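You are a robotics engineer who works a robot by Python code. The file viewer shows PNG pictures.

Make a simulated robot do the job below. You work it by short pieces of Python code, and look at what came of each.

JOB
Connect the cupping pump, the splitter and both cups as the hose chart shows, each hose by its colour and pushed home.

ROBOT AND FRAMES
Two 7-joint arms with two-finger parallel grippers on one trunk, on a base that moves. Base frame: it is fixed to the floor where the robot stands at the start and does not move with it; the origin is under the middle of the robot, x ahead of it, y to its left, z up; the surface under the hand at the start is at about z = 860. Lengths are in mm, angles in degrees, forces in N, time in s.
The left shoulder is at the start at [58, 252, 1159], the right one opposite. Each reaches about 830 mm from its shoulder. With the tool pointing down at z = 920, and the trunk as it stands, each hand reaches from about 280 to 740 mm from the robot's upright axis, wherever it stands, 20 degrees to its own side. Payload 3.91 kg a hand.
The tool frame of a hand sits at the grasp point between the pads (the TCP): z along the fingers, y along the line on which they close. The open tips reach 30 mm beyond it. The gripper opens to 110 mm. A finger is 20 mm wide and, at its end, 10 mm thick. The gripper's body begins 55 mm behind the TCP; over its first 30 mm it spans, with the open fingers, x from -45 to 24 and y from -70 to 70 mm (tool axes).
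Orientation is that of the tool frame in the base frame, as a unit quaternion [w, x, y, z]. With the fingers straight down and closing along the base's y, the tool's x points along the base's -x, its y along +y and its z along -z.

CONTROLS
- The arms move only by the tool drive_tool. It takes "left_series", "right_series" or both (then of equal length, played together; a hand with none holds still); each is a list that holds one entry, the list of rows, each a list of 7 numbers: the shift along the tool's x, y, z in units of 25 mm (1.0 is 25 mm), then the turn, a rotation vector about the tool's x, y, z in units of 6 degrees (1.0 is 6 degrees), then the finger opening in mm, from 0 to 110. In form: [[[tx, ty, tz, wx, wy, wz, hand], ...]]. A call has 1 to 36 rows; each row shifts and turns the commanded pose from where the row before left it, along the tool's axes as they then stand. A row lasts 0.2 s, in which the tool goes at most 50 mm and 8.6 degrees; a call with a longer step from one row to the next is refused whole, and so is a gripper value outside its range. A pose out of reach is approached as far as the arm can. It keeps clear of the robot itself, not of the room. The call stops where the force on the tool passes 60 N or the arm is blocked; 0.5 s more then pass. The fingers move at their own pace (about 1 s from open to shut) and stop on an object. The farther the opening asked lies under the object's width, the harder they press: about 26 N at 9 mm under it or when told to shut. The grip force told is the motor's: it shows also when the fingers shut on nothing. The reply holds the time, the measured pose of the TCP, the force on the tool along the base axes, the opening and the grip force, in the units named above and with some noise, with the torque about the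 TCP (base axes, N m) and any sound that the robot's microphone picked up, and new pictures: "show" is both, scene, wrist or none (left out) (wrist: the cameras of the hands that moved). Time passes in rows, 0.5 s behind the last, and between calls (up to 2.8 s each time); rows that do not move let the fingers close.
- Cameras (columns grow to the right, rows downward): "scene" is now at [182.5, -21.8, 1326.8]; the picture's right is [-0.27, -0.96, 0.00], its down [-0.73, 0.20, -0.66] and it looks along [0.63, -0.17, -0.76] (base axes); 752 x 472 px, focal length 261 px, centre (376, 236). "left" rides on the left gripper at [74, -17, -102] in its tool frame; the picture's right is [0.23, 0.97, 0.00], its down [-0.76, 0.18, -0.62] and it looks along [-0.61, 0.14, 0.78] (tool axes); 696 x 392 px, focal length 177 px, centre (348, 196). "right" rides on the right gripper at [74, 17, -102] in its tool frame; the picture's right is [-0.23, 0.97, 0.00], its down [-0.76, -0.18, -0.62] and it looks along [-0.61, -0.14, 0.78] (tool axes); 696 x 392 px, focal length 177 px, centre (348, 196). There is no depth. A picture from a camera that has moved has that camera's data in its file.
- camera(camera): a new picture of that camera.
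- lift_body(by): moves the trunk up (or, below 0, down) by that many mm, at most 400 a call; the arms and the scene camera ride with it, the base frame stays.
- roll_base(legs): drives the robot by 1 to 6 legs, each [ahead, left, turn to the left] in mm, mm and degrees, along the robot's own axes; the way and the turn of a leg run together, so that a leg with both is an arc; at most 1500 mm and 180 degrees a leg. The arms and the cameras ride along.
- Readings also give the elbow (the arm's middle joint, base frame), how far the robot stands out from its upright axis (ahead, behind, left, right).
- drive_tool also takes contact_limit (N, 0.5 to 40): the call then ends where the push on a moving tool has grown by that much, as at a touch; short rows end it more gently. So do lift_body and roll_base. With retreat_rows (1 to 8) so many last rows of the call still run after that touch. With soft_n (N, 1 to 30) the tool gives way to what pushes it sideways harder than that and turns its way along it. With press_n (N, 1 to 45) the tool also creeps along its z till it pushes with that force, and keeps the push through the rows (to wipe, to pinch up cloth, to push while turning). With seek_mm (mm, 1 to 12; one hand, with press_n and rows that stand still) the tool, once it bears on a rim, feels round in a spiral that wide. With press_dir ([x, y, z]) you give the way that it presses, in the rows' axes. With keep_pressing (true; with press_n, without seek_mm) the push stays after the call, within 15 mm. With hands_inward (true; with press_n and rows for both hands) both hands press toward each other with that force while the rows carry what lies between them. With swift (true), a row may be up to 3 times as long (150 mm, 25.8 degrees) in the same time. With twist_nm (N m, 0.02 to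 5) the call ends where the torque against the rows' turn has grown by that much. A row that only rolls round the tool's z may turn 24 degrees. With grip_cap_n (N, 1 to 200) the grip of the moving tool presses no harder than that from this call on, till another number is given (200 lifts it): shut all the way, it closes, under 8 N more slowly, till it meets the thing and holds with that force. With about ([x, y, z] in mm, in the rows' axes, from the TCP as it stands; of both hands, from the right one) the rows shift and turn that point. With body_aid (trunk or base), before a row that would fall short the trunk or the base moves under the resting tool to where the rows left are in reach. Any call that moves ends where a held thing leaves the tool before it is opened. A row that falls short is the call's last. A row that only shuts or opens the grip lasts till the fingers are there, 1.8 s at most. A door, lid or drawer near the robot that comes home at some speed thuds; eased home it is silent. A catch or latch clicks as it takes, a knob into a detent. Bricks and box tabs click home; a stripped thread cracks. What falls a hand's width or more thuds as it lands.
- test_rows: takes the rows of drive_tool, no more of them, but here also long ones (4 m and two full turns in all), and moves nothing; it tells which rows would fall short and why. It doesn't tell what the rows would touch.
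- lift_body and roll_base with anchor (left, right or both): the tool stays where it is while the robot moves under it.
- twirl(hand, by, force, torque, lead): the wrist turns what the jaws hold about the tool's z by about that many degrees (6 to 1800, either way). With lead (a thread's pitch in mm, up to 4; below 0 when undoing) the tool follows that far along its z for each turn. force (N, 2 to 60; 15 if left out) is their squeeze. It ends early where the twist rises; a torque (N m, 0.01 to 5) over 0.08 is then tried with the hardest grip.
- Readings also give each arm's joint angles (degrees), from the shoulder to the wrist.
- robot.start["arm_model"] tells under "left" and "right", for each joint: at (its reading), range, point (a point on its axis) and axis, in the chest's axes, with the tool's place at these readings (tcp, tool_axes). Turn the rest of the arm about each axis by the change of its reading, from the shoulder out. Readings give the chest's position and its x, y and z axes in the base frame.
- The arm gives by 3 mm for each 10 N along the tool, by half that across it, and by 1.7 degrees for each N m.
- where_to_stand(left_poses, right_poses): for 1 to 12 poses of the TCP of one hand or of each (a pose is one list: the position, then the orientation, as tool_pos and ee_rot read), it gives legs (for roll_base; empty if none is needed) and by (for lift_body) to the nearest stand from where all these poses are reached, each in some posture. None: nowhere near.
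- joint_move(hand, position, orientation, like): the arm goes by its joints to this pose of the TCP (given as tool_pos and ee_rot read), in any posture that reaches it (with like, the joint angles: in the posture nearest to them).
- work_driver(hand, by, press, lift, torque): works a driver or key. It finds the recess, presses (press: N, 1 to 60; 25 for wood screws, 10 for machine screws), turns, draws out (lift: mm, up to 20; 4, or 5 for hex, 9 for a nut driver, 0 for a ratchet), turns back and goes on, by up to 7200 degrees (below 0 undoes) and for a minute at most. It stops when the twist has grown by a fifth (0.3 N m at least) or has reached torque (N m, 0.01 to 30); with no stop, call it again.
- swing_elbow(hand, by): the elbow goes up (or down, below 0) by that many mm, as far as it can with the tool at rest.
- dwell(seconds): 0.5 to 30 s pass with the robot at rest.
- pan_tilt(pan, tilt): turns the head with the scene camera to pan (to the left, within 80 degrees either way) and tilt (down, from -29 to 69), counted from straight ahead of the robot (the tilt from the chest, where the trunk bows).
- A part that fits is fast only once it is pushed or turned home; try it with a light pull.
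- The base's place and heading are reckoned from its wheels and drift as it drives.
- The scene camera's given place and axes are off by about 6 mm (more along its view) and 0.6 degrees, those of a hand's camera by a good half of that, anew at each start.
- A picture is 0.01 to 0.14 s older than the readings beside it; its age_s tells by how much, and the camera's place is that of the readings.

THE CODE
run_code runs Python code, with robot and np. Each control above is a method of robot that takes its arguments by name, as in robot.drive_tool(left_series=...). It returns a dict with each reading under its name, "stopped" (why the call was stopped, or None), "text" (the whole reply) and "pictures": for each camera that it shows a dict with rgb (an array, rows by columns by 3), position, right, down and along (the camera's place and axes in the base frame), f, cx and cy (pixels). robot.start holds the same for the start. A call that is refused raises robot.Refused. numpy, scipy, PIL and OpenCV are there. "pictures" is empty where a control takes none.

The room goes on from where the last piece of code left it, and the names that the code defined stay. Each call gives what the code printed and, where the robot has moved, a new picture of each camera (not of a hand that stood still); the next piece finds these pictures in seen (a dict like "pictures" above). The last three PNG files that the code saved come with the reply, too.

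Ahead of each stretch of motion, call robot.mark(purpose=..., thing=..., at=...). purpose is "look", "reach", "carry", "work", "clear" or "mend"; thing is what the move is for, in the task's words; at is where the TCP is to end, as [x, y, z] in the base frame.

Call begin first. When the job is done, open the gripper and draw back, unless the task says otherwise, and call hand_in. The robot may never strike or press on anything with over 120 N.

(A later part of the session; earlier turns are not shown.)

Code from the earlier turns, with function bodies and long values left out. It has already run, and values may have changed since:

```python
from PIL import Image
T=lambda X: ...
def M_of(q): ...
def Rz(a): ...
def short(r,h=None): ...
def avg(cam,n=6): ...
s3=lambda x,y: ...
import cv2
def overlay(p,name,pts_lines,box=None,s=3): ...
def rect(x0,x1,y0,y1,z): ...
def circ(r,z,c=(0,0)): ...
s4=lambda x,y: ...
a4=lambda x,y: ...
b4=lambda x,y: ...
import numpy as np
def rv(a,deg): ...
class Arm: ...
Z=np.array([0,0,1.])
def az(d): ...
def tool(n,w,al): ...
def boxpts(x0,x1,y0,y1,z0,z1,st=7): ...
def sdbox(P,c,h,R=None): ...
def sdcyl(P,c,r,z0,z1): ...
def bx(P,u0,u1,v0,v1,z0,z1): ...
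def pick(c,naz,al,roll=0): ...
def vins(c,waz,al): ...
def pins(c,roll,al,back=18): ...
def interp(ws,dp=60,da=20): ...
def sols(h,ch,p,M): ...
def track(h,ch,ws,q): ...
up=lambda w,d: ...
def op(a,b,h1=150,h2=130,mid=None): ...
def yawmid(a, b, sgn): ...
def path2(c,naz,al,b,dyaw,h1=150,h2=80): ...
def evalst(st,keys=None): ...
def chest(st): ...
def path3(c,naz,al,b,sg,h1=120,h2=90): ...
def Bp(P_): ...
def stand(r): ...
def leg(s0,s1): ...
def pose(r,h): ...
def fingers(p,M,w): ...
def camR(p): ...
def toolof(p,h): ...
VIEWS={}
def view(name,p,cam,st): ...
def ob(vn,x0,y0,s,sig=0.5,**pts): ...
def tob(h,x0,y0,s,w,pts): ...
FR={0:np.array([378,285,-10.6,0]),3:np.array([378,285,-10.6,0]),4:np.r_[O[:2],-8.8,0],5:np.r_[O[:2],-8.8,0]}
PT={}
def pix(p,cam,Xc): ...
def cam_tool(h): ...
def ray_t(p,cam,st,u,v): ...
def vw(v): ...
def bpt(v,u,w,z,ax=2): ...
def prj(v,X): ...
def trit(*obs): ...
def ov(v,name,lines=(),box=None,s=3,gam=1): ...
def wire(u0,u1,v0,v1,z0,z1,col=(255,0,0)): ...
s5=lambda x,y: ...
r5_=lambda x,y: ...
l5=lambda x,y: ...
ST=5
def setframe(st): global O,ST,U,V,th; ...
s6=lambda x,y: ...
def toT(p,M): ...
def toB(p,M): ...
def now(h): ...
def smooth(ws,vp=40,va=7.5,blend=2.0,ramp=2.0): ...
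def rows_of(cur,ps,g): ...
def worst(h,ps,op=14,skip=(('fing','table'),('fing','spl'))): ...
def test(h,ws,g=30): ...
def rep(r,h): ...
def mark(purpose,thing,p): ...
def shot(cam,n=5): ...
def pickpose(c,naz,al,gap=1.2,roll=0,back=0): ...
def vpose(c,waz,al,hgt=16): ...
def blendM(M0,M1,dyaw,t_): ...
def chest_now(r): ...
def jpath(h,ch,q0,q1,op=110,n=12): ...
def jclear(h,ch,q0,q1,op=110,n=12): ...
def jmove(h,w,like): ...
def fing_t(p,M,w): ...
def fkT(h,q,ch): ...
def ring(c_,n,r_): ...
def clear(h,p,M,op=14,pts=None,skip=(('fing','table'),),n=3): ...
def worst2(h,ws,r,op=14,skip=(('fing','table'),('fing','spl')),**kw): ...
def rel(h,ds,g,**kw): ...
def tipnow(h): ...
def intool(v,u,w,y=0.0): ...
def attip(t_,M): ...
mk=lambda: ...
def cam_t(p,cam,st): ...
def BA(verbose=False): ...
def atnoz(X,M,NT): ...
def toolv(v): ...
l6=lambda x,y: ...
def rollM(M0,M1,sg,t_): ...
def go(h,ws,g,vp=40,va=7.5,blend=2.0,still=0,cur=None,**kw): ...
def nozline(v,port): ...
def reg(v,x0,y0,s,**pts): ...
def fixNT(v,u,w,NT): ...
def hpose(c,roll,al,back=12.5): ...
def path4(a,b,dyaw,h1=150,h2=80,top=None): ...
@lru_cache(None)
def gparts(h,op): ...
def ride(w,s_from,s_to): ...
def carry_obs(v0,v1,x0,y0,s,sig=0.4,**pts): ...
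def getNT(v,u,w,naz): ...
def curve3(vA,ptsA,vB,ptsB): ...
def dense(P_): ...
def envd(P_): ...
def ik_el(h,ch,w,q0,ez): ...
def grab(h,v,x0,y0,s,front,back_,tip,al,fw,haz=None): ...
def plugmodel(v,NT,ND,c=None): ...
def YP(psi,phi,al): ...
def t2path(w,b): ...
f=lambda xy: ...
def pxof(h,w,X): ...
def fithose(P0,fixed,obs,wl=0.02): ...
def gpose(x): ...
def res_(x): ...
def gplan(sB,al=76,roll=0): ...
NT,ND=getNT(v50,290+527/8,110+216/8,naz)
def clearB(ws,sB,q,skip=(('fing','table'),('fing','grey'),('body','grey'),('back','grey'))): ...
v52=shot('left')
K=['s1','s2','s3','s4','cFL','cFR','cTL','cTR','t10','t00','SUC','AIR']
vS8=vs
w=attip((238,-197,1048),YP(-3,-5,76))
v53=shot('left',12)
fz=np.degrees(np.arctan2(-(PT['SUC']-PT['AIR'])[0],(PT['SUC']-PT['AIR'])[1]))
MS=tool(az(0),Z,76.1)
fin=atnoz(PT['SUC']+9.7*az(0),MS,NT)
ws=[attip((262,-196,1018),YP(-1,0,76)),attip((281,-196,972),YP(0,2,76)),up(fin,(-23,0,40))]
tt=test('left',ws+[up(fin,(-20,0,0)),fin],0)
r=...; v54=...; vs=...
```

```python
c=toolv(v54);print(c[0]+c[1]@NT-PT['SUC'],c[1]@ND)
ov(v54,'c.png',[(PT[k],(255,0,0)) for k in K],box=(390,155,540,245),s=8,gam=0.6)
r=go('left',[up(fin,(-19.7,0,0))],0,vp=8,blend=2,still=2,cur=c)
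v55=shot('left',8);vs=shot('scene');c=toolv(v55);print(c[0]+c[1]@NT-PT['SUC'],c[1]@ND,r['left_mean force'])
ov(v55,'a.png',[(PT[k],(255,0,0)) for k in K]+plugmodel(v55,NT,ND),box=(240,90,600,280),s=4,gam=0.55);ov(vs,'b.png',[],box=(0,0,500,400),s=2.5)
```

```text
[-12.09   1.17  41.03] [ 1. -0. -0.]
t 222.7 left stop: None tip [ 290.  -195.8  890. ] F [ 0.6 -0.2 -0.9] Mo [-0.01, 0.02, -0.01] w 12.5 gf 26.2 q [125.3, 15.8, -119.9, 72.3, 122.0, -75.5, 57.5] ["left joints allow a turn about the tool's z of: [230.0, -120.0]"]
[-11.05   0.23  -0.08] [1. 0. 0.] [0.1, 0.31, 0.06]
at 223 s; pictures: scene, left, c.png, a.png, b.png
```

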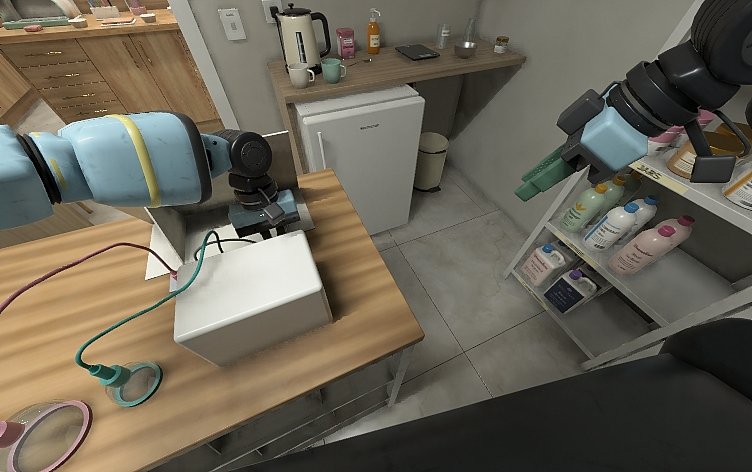

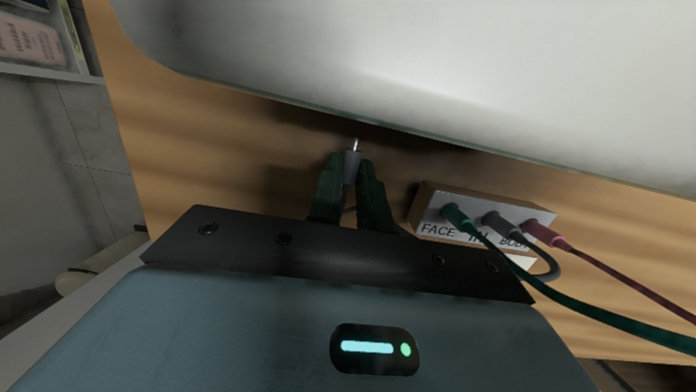

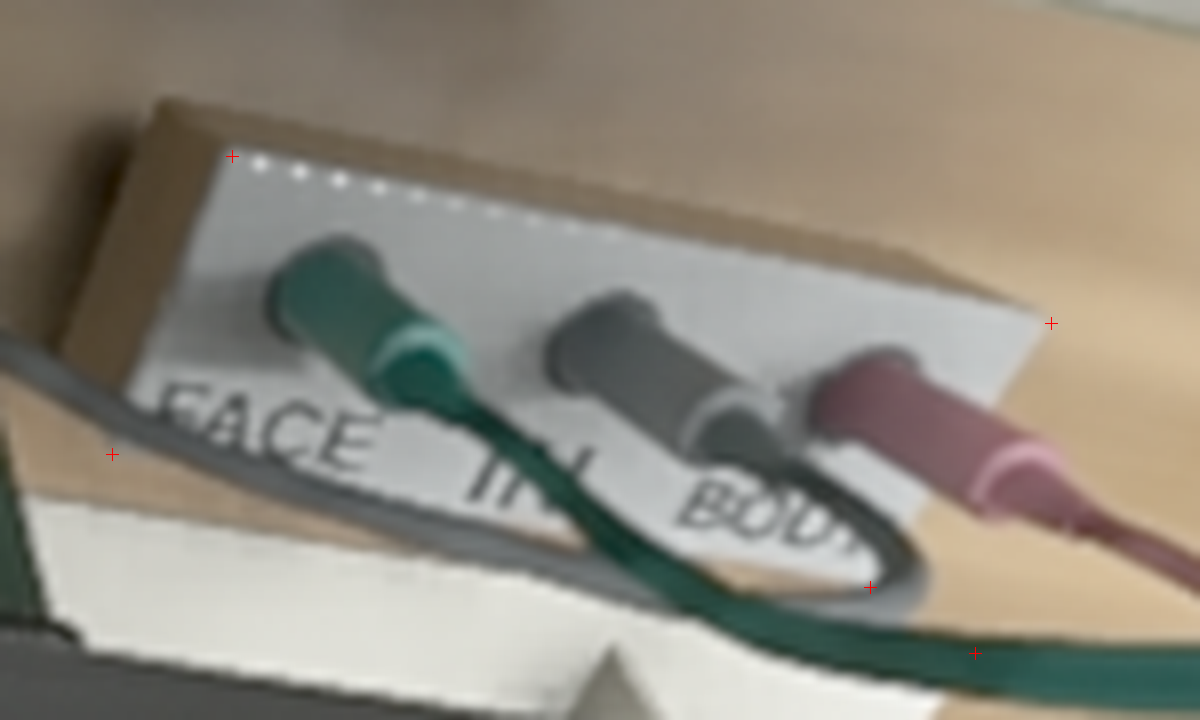

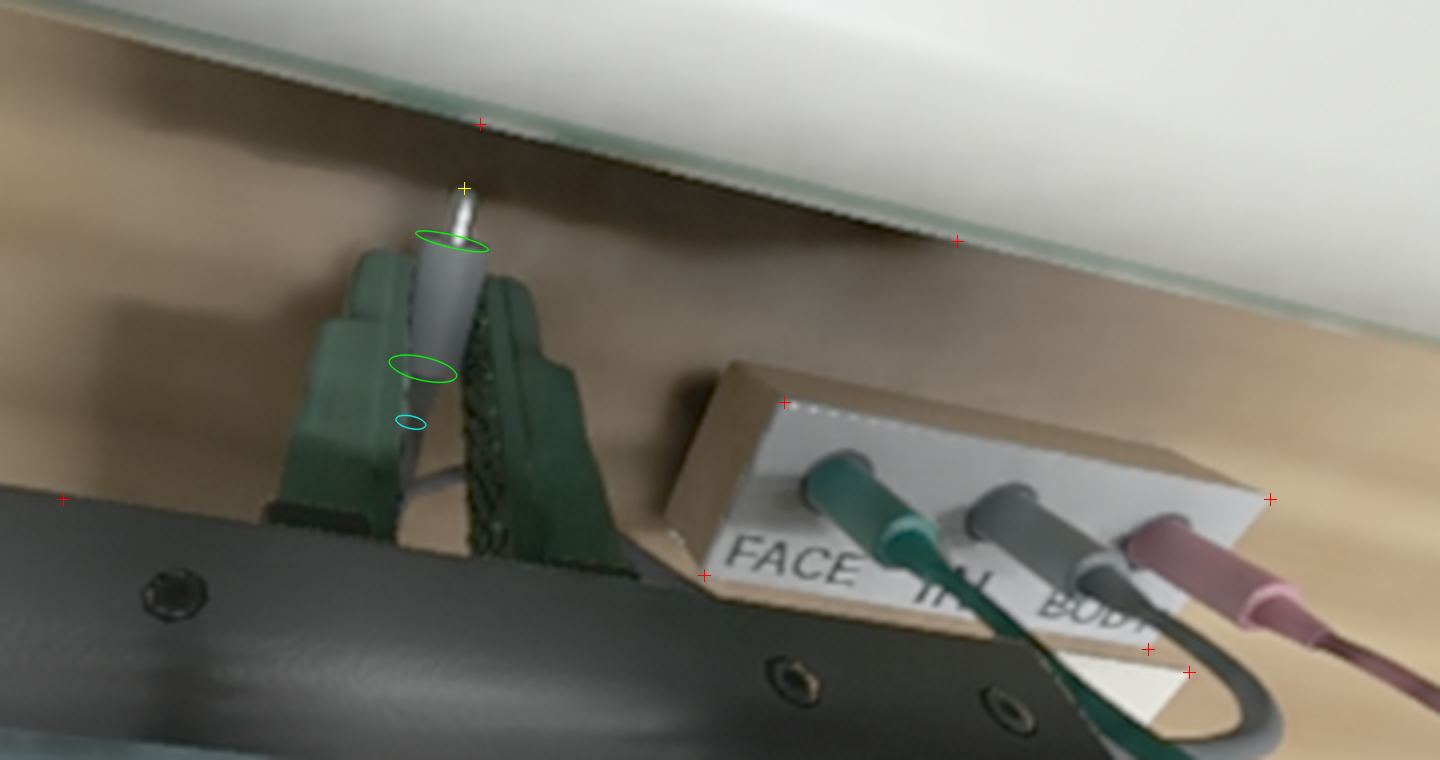

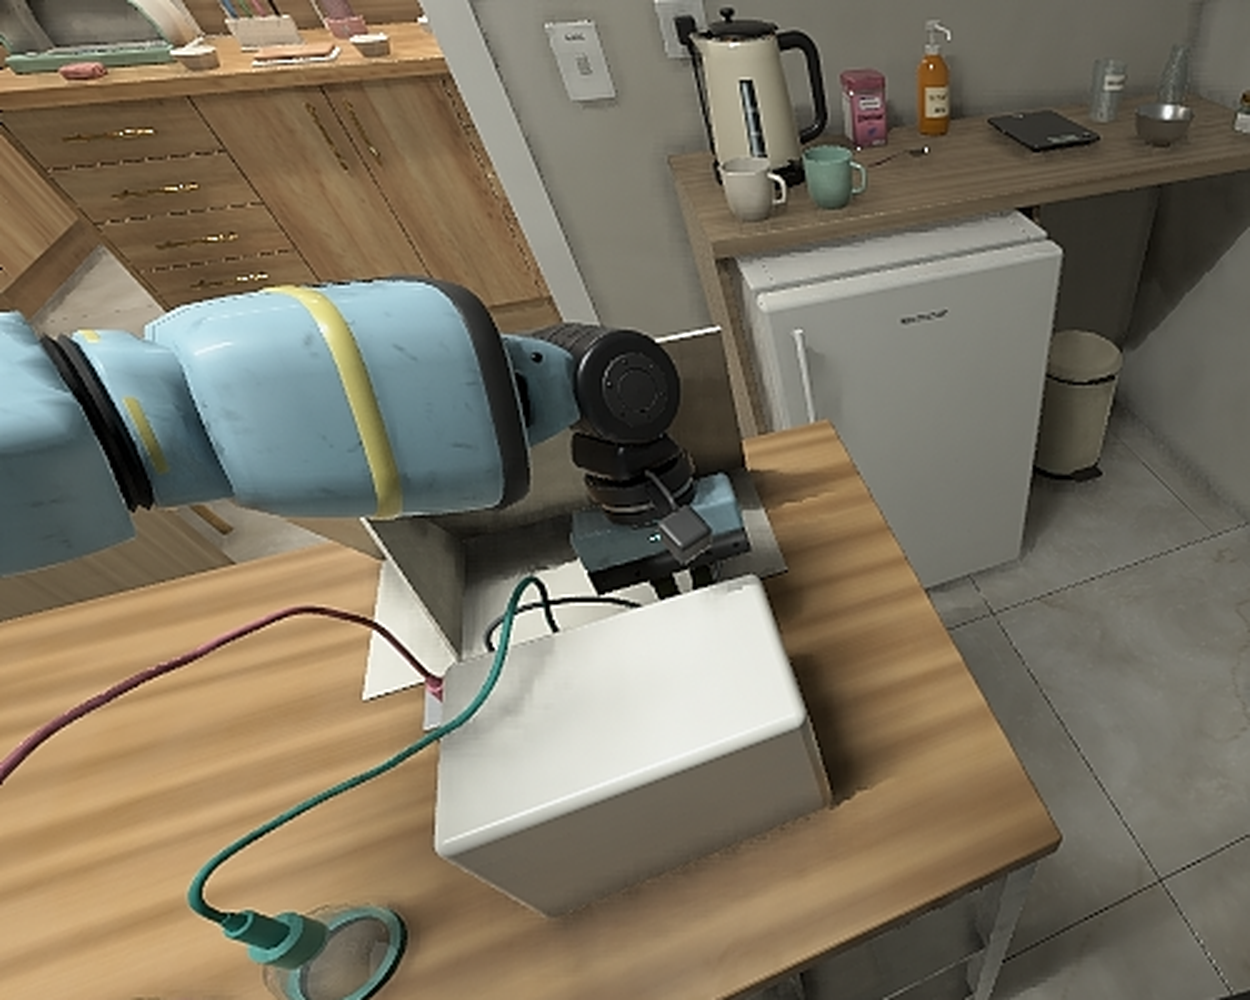

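```python
ov(v55,'a.png',[],box=(400,170,570,265),s=8,gam=0.55)
print([(k,((prj(v55,PT[k])[0]-[400,170])*8).round()) for k in('s1','s2','s3','s4','FACE','IN','BODY')],cam_t(*vw(v55))[0])
ov(v55,'b.png',plugmodel(v55,NT,ND),box=(320,110,390,190),s=12,gam=0.5)
q_=np.array(r['left_joint angles']);p_,M_,pts_,_=fkT('left',q_,chest_now(r));print('fk',p_+M_@NT-PT['SUC'])
```

```text
[('s1', array([1260.,  359.])), ('s2', array([1017.,  658.])), ('s3', array([288., 164.])), ('s4', array([128., 510.])), ('FACE', array([391., 328.])), ('IN', array([721., 390.])), ('BODY', array([1030.,  448.]))] [ 325.48 -179.71 1029.14]
fk [-9.36 -1.44 -1.82]
at 223 s; pictures: a.png, b.png
```

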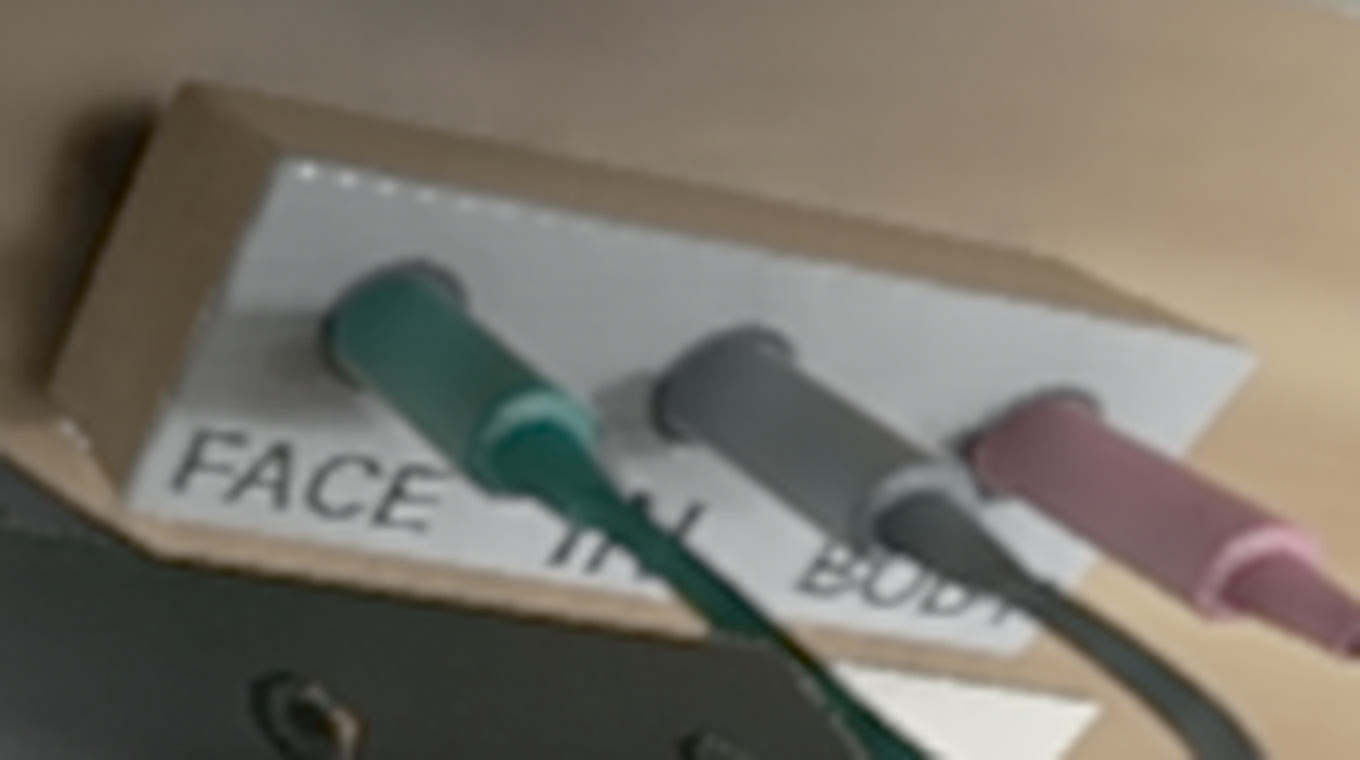

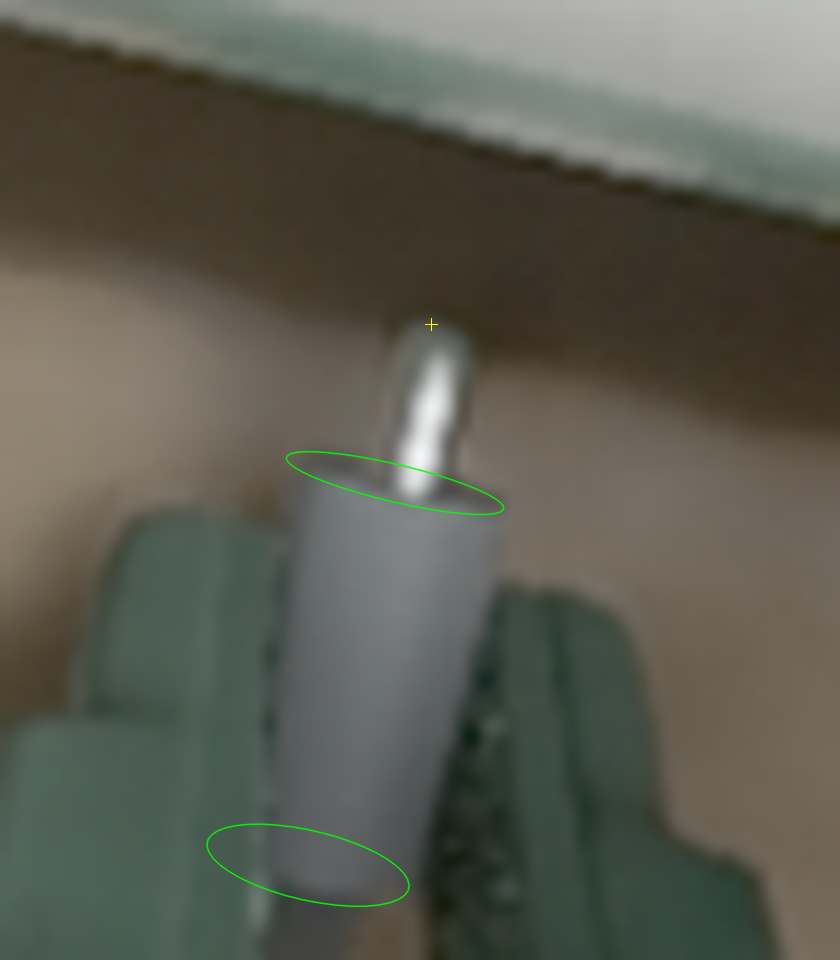

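```python
NT=fixNT(v55,290+532.5/8,110+217/8,NT);print(NT)
ob(v55,400,170,8,sig=0.4,s1=(1258,352),s2=(1018,657),s3=(283,157),s4=(124,509),cFR=(1106,705))
ob(v54,390,155,8,sig=0.4,s1=(1049,316),s3=(229,148))
BA();c=toolv(v55);e=c[0]+c[1]@NT-PT['SUC'];print(e,PT['SUC'],c[1]@ND)
```

```text
[24.64 -0.18 31.37]
cost 113.6 n 352 FING [ 1.1  30.29] TZ [860.2] {'scene': [-1.82, -4.54, -6.63, 0.42, 0.4, 0.17], 'left': [0.12, 0.61, 6.94, -0.02, -0.55, 0.11], 'right': [4.57, -0.19, 8.43, -0.26, -0.16, -0.23]} {'S0': {'large': [0.3, 0.8]}, 'L0': {'t00': [-0.8, 0.4]}, 'S4': {'s2': [0.1, -1.2], 's4': [-0.8, -0.8]}, 'R4': {'t10': [-0.8, 0.7]}, 'L_88': {'IN': [-1.0, 0.1], 'BODY': [-1.0, 0.2]}}
[-11.59  -0.83  -0.2 ] [ 324.22 -195.12  894.13] [1. 0. 0.]
at 223 s; pictures: none, as the robot has not moved
```

```python
fin=atnoz(PT['SUC']+9.7*az(0),MS,NT)
mark('work',"grey hose's plug into the pump's SUCTION port",fin[0])
tot=-e[0]-8.4+9.7+4.3;n_=int(round(tot/1.2))
r=rel('left',[(2.8,-e[1]/3,-e[2]/3)]*3+[(tot/n_,0,0)]*n_+[(0,0,0)]*2,0,contact_limit=14)
v56=shot('left');vs=shot('scene');c=toolv(v56);print(c[0]+c[1]@NT-PT['SUC'])
ov(v56,'a.png',plugmodel(v56,NT,ND),s=2,gam=0.55);ov(vs,'b.png',[],box=(0,0,500,400),s=2.5)
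```

```text
t 226.7 left stop: None tip [ 309.9 -194.1  890.6] F [-9.8  3.6  1.2] Mo [0.09, 0.22, 0.04] w 12.6 gf 25.7 q [127.4, 17.3, -121.1, 79.4, 121.6, -72.0, 62.1] ["left joints allow a turn about the tool's z of: [240.0, -120.0]", 'heard: snap']
[ 9.3   0.86 -0.32]
at 227 s; pictures: scene, left, a.png, b.png
```

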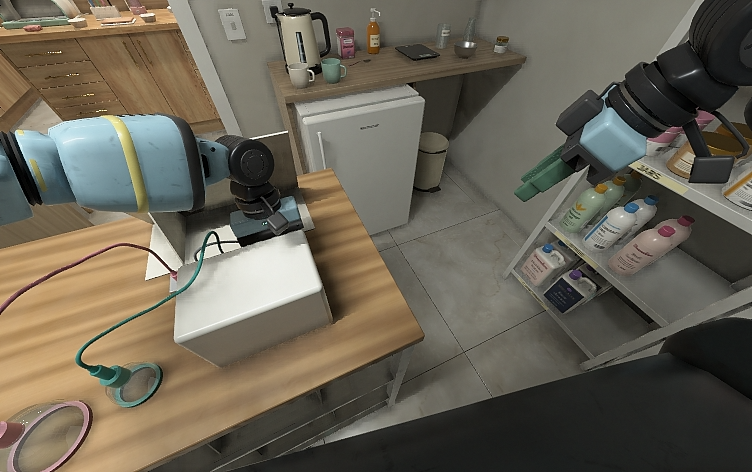

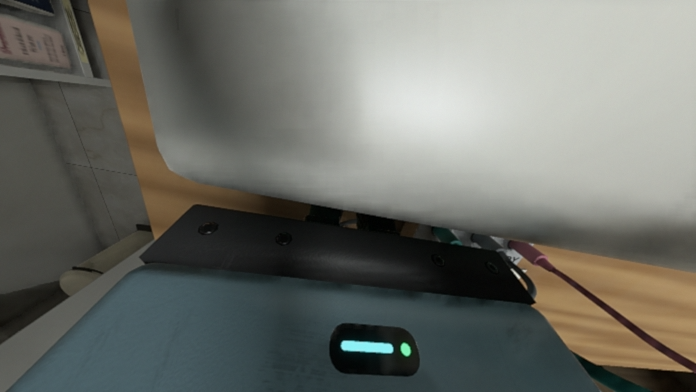

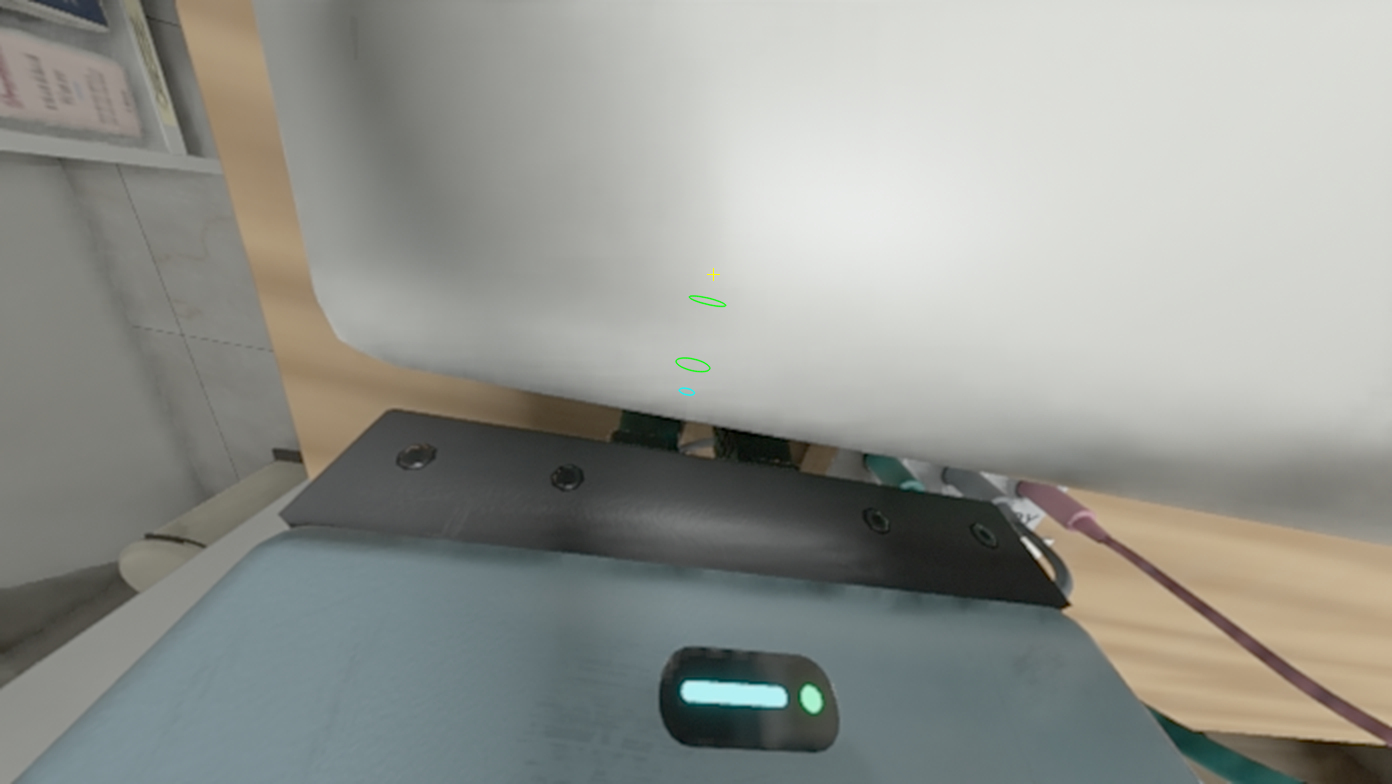

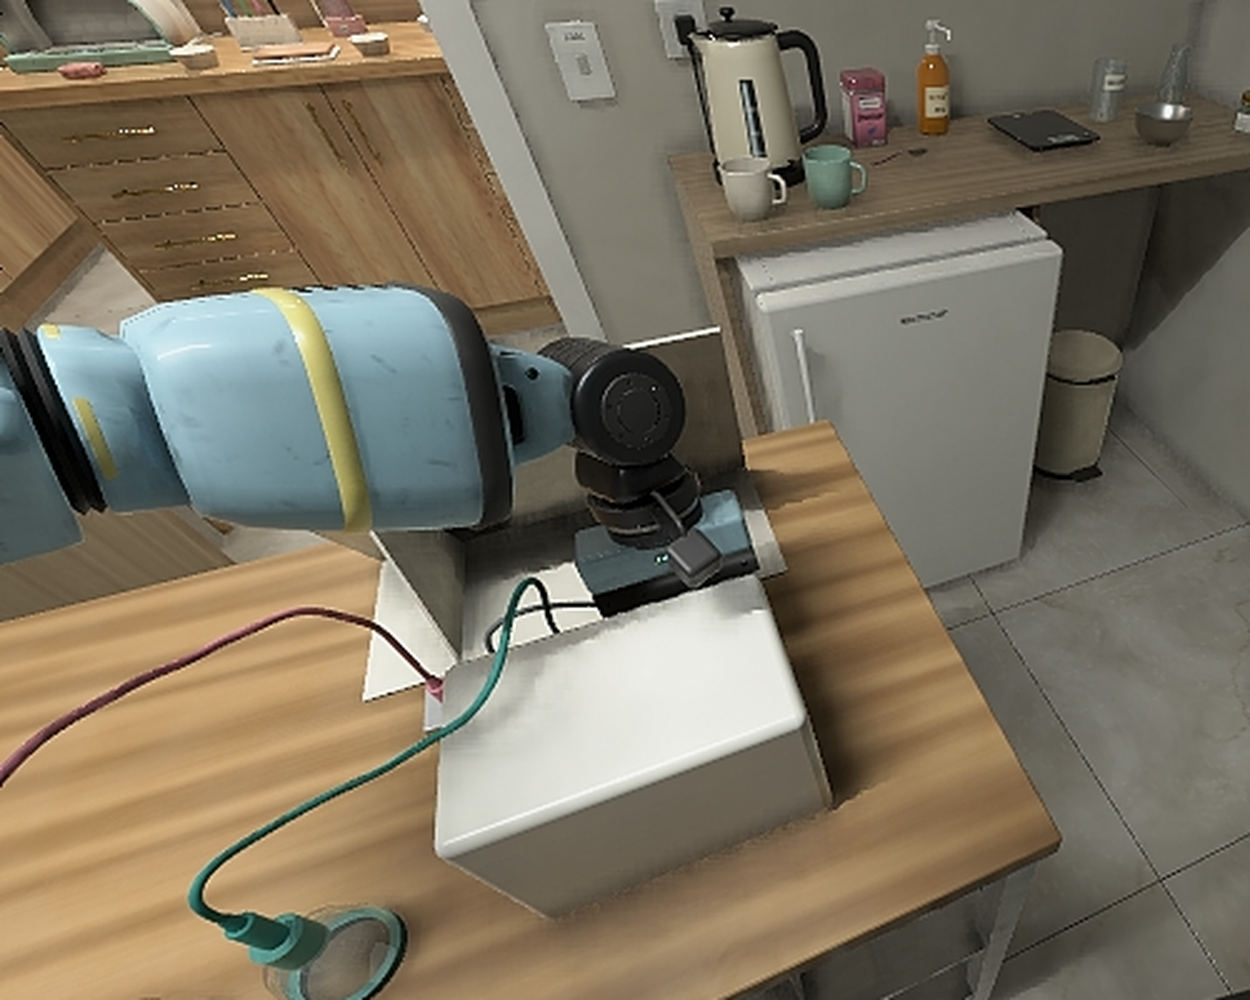

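```python
r=rel('left',[(-2,0.3,0),(-2,0.2,0),(-1.2,0,0),(-0.7,0,0),(0,0,0),(0,0,0),(0,0,0)],0)
print(Rz(-FR[ST][2])@np.array(r['left_mean force']))
v57=shot('left');c=toolv(v57);print(c[0]+c[1]@NT-PT['SUC'])
```

```text
t 228.2 left stop: None tip [ 310.  -194.   890.2] F [ 3.5 -0.2  2.4] Mo [0.01, -0.15, -0.01] w 12.6 gf 25.9 q [126.7, 16.8, -120.7, 77.7, 122.3, -73.3, 60.8] ["left joints allow a turn about the tool's z of: [240.0, -120.0]"]
[2.39 0.82 2.64]
[8.61 0.1  0.79]
at 228 s; pictures: scene
```

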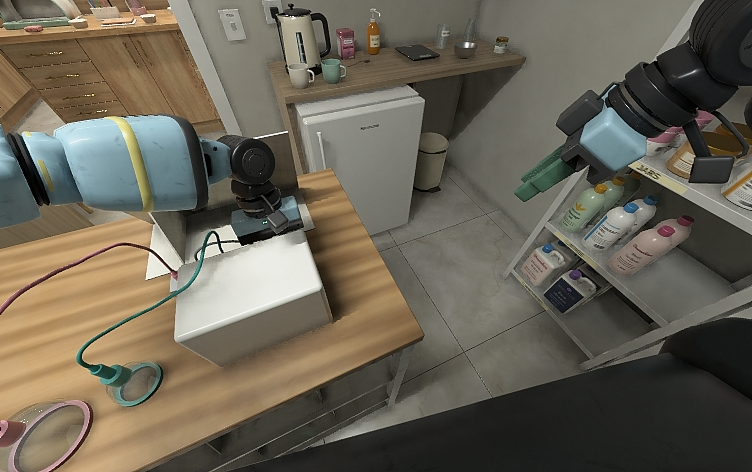

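```python
wend=attip((400,-235,1130),YP(-15,22,76))
mark('clear',"grey hose's plug in the pump's SUCTION port",wend[0])
r=rel('left',[(1.0,0,0.6),(0,0,0),(0,0,0)],[0,27,27])
if r['left_gripper_width']>22:
    r=rel('left',[(-1,0,5),(-2.5,0,9),(-5,0,12),(-7,0,13),(-7,0,12),(-4,0,7),(0,0,0)],27)
v58=shot('left',8);vs=shot('scene')
X=PT['SUC'];n_=az(0)
ov(v58,'a.png',[],s=2,gam=0.55);ov(v58,'b.png',[(ring(X,n_,7),(0,255,0)),(ring(X-26*n_,n_,7),(0,255,0))],box=(310,80,410,180),s=9,gam=0.5)
```

```text
t 229.1 left stop: None tip [ 310.3 -195.7  890.9] F [0.2 0.3 0. ] Mo [0.0, 0.02, 0.01] w 26.8 gf 0.2 q [126.7, 16.9, -120.7, 77.9, 122.2, -73.3, 60.9] ["left joints allow a turn about the tool's z of: [240.0, -120.0]"]
t 230.6 left stop: None tip [ 283.6 -195.   948.2] F [ 0.   0.  -0.6] Mo [0.0, 0.03, -0.01] w 26.8 gf 0.0 q [130.7, 15.7, -118.7, 70.9, 126.1, -81.0, 56.6] ["left joints allow a turn about the tool's z of: [230.0, -130.0]"]
at 231 s; pictures: scene, left, a.png, b.png
```

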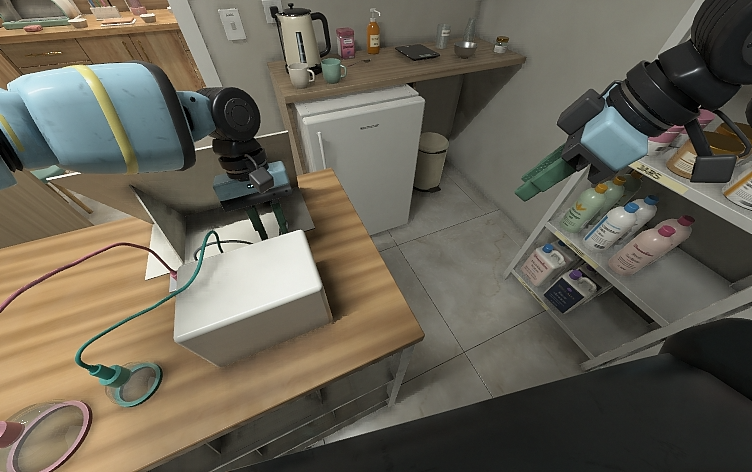

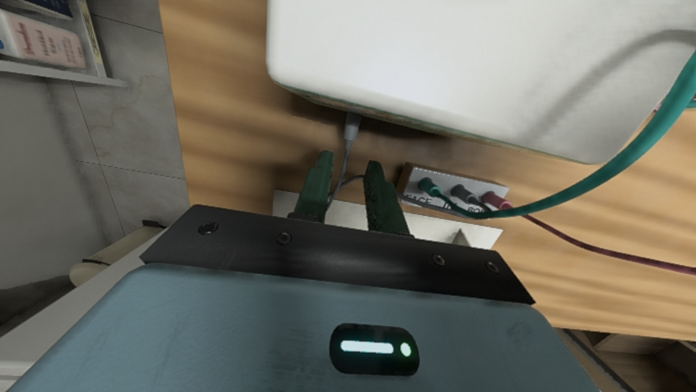

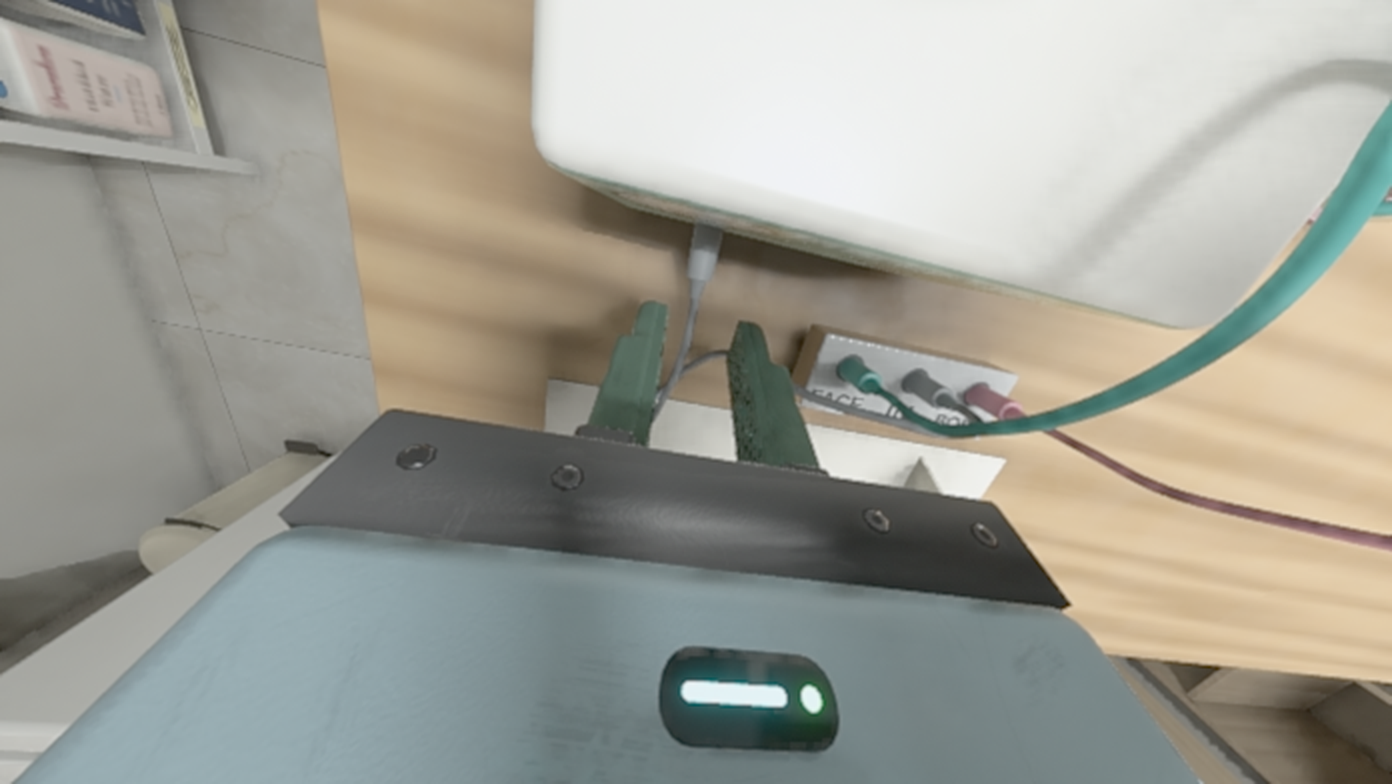

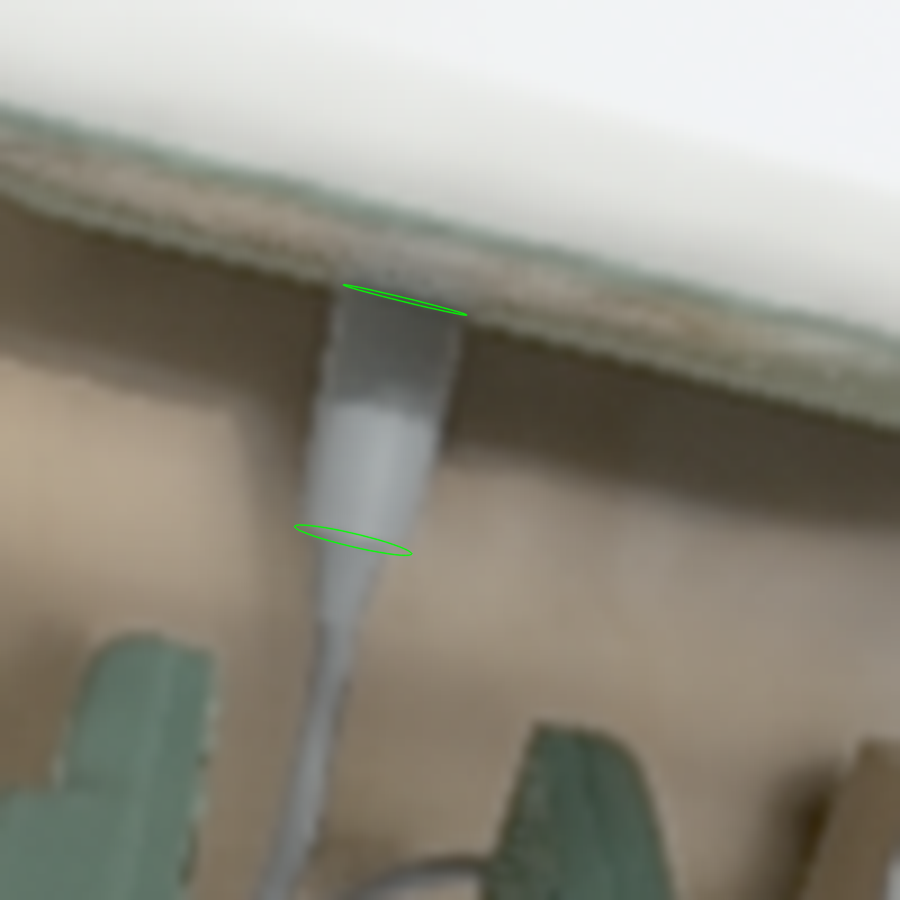

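```python
wend=attip((385,-215,1150),YP(-12,20,76))
ws=[attip((283,-195,1020),YP(0,5,76)),attip((305,-197,1090),YP(-4,12,76)),wend]
mark('clear',"grey hose's plug in the pump's SUCTION port",wend[0])
print(worst2('left',ws,r,op=40));tt=test('left',ws,40);print(tt)
if 'every row' in tt:
    r=go('left',ws,lambda t:27+max(0,(t-0.45)/0.55)*53,vp=28,va=6,blend=2,still=2)
v59=shot('left');vs=shot('scene');vr=shot('right')
ov(v59,'a.png',[],s=2,gam=0.7);ov(vs,'b.png',[(PT['small'],(255,0,0)),(PT['large'],(255,0,0))]+[(PT[k],(255,0,0)) for k in('cTL','cTR','cFL','cFR')],s=2);ov(vr,'c.png',[],box=(380,60,660,240),s=5,gam=0.7)
```

```text
(9, [(28, 'body', 'teal', 0), (28, 'fing', 'pump', 0), (41, 'neck', 'chart', 0), (42, 'back', 'chart', 1), (46, 'fing', 'teal', 1)], [161.0, 27.0, -110.0, 104.0, 124.0, -83.0, 68.0])
every row is in reach
t 233.5 left stop: None tip [ 385.1 -215.9 1150.9] F [ 0.3 -0.5  0. ] Mo [0.02, -0.02, -0.01] w 79.9 gf 0.0 q [153.9, 29.1, -101.2, 104.4, 119.4, -88.5, 71.6] ["left joints allow a turn about the tool's z of: [250.0, -110.0]"]
at 234 s; pictures: scene, left, a.png, b.png, c.png
```

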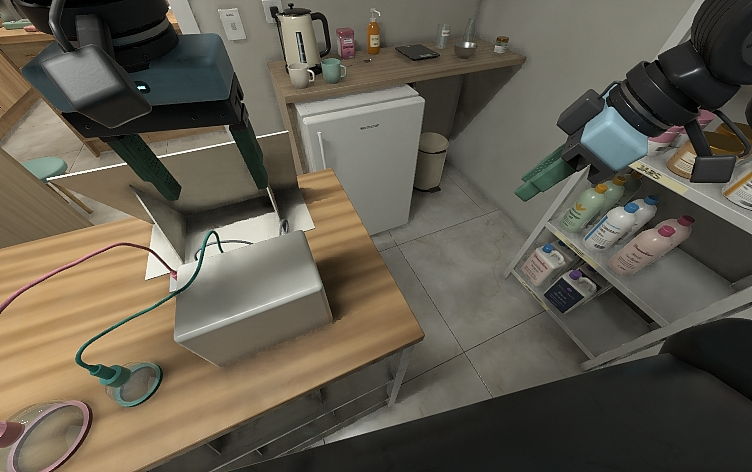

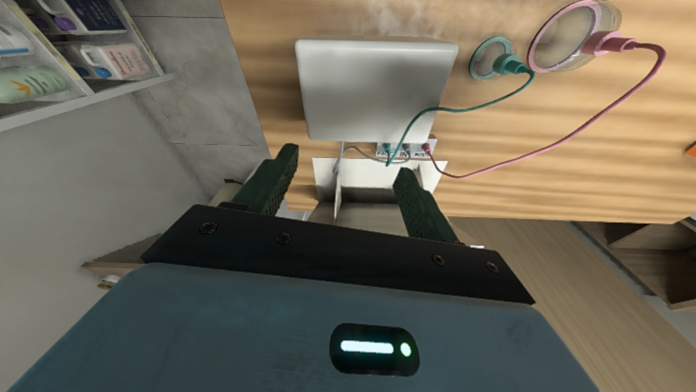

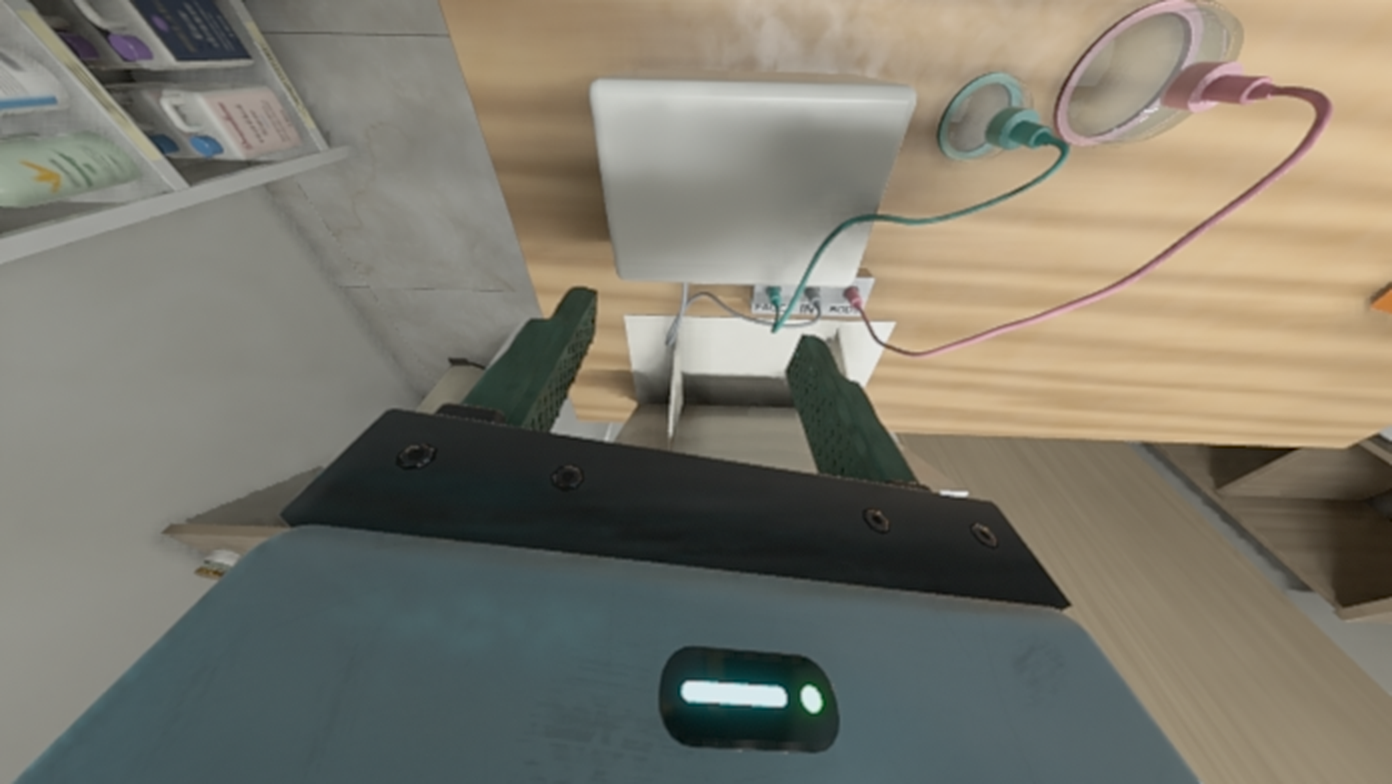

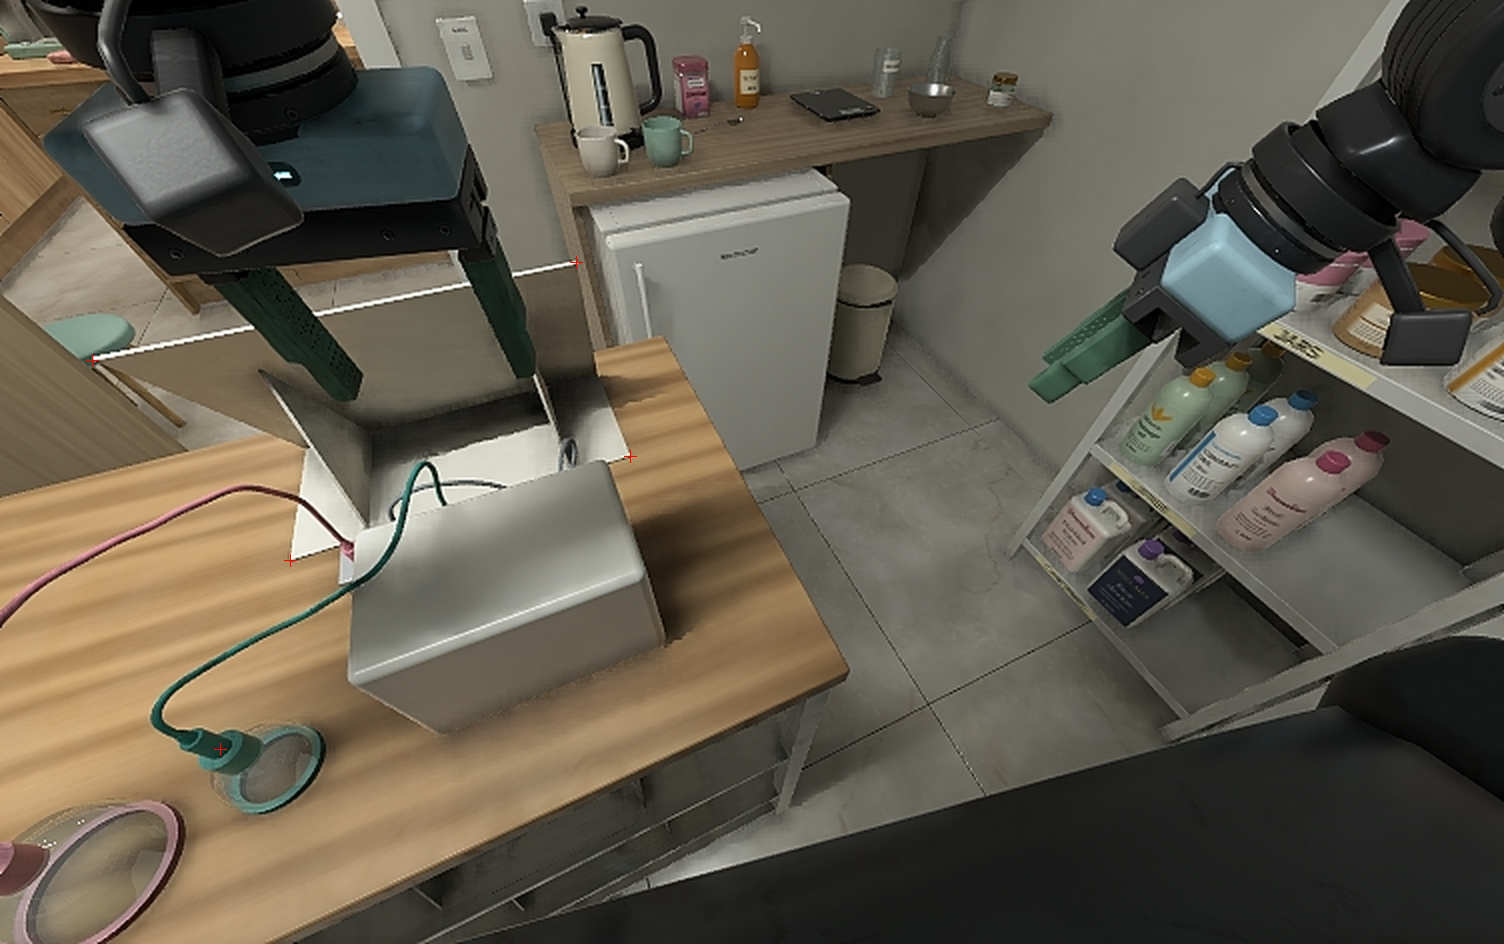

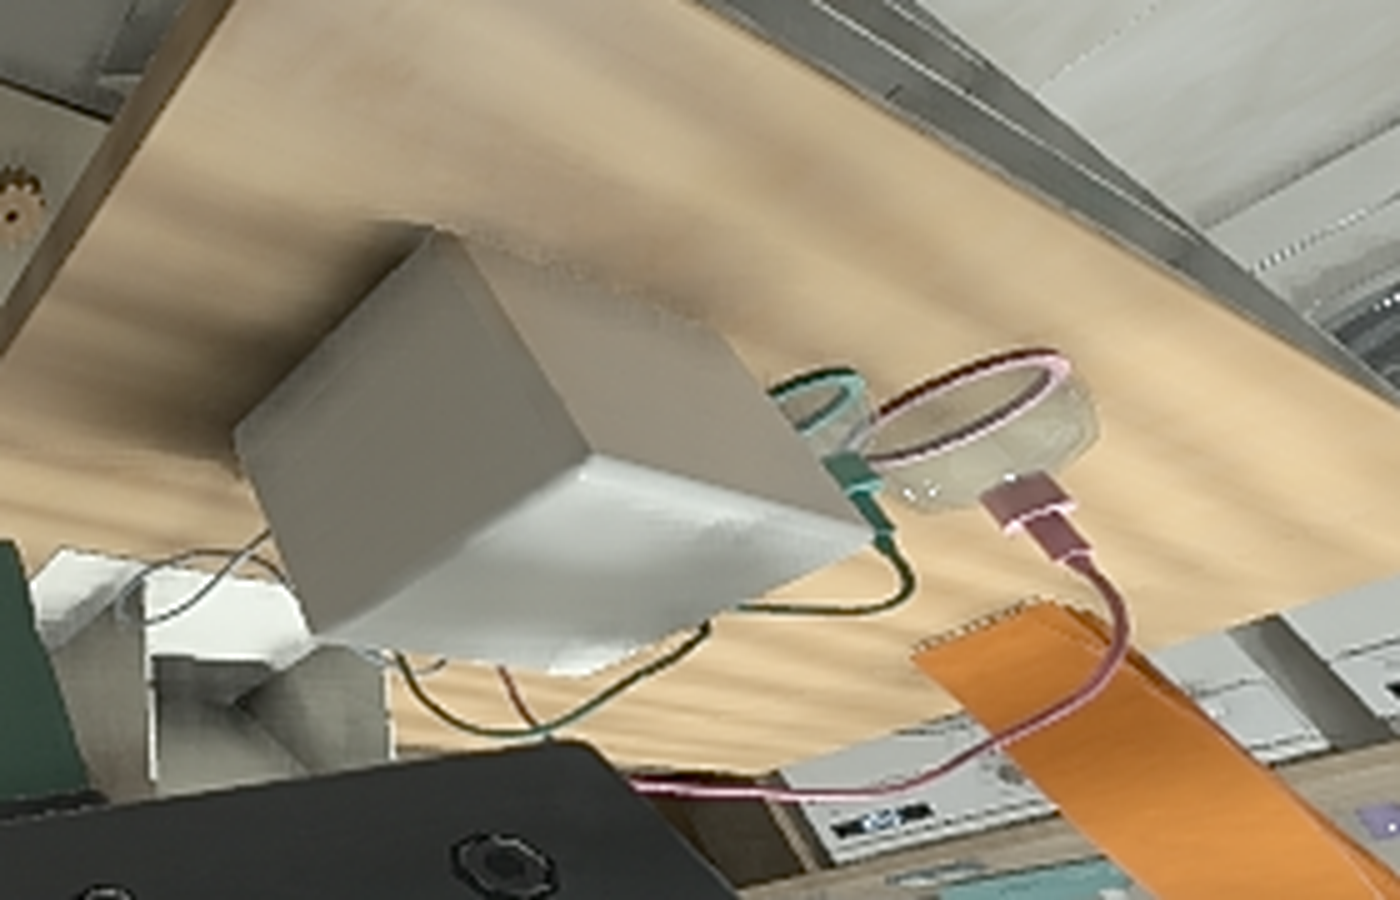

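```python
P4=np.array([prj('S0',PT[k])[0] for k in('cTL','cTR','cBR','cBL')],np.float32)
H_=cv2.getPerspectiveTransform(P4-0.5,np.array([[0,0],[1080,0],[1080,790],[0,790]],np.float32))
Image.fromarray(cv2.warpPerspective(np.asarray(VIEWS['S0'][0]['rgb']).astype('uint8'),H_,(1080,790),flags=cv2.INTER_LANCZOS4)).save('a.png')
ov(v59,'b.png',[],box=(300,0,690,200),s=3.6,gam=0.8)
```

```text
at 234 s; pictures: a.png, b.png
```

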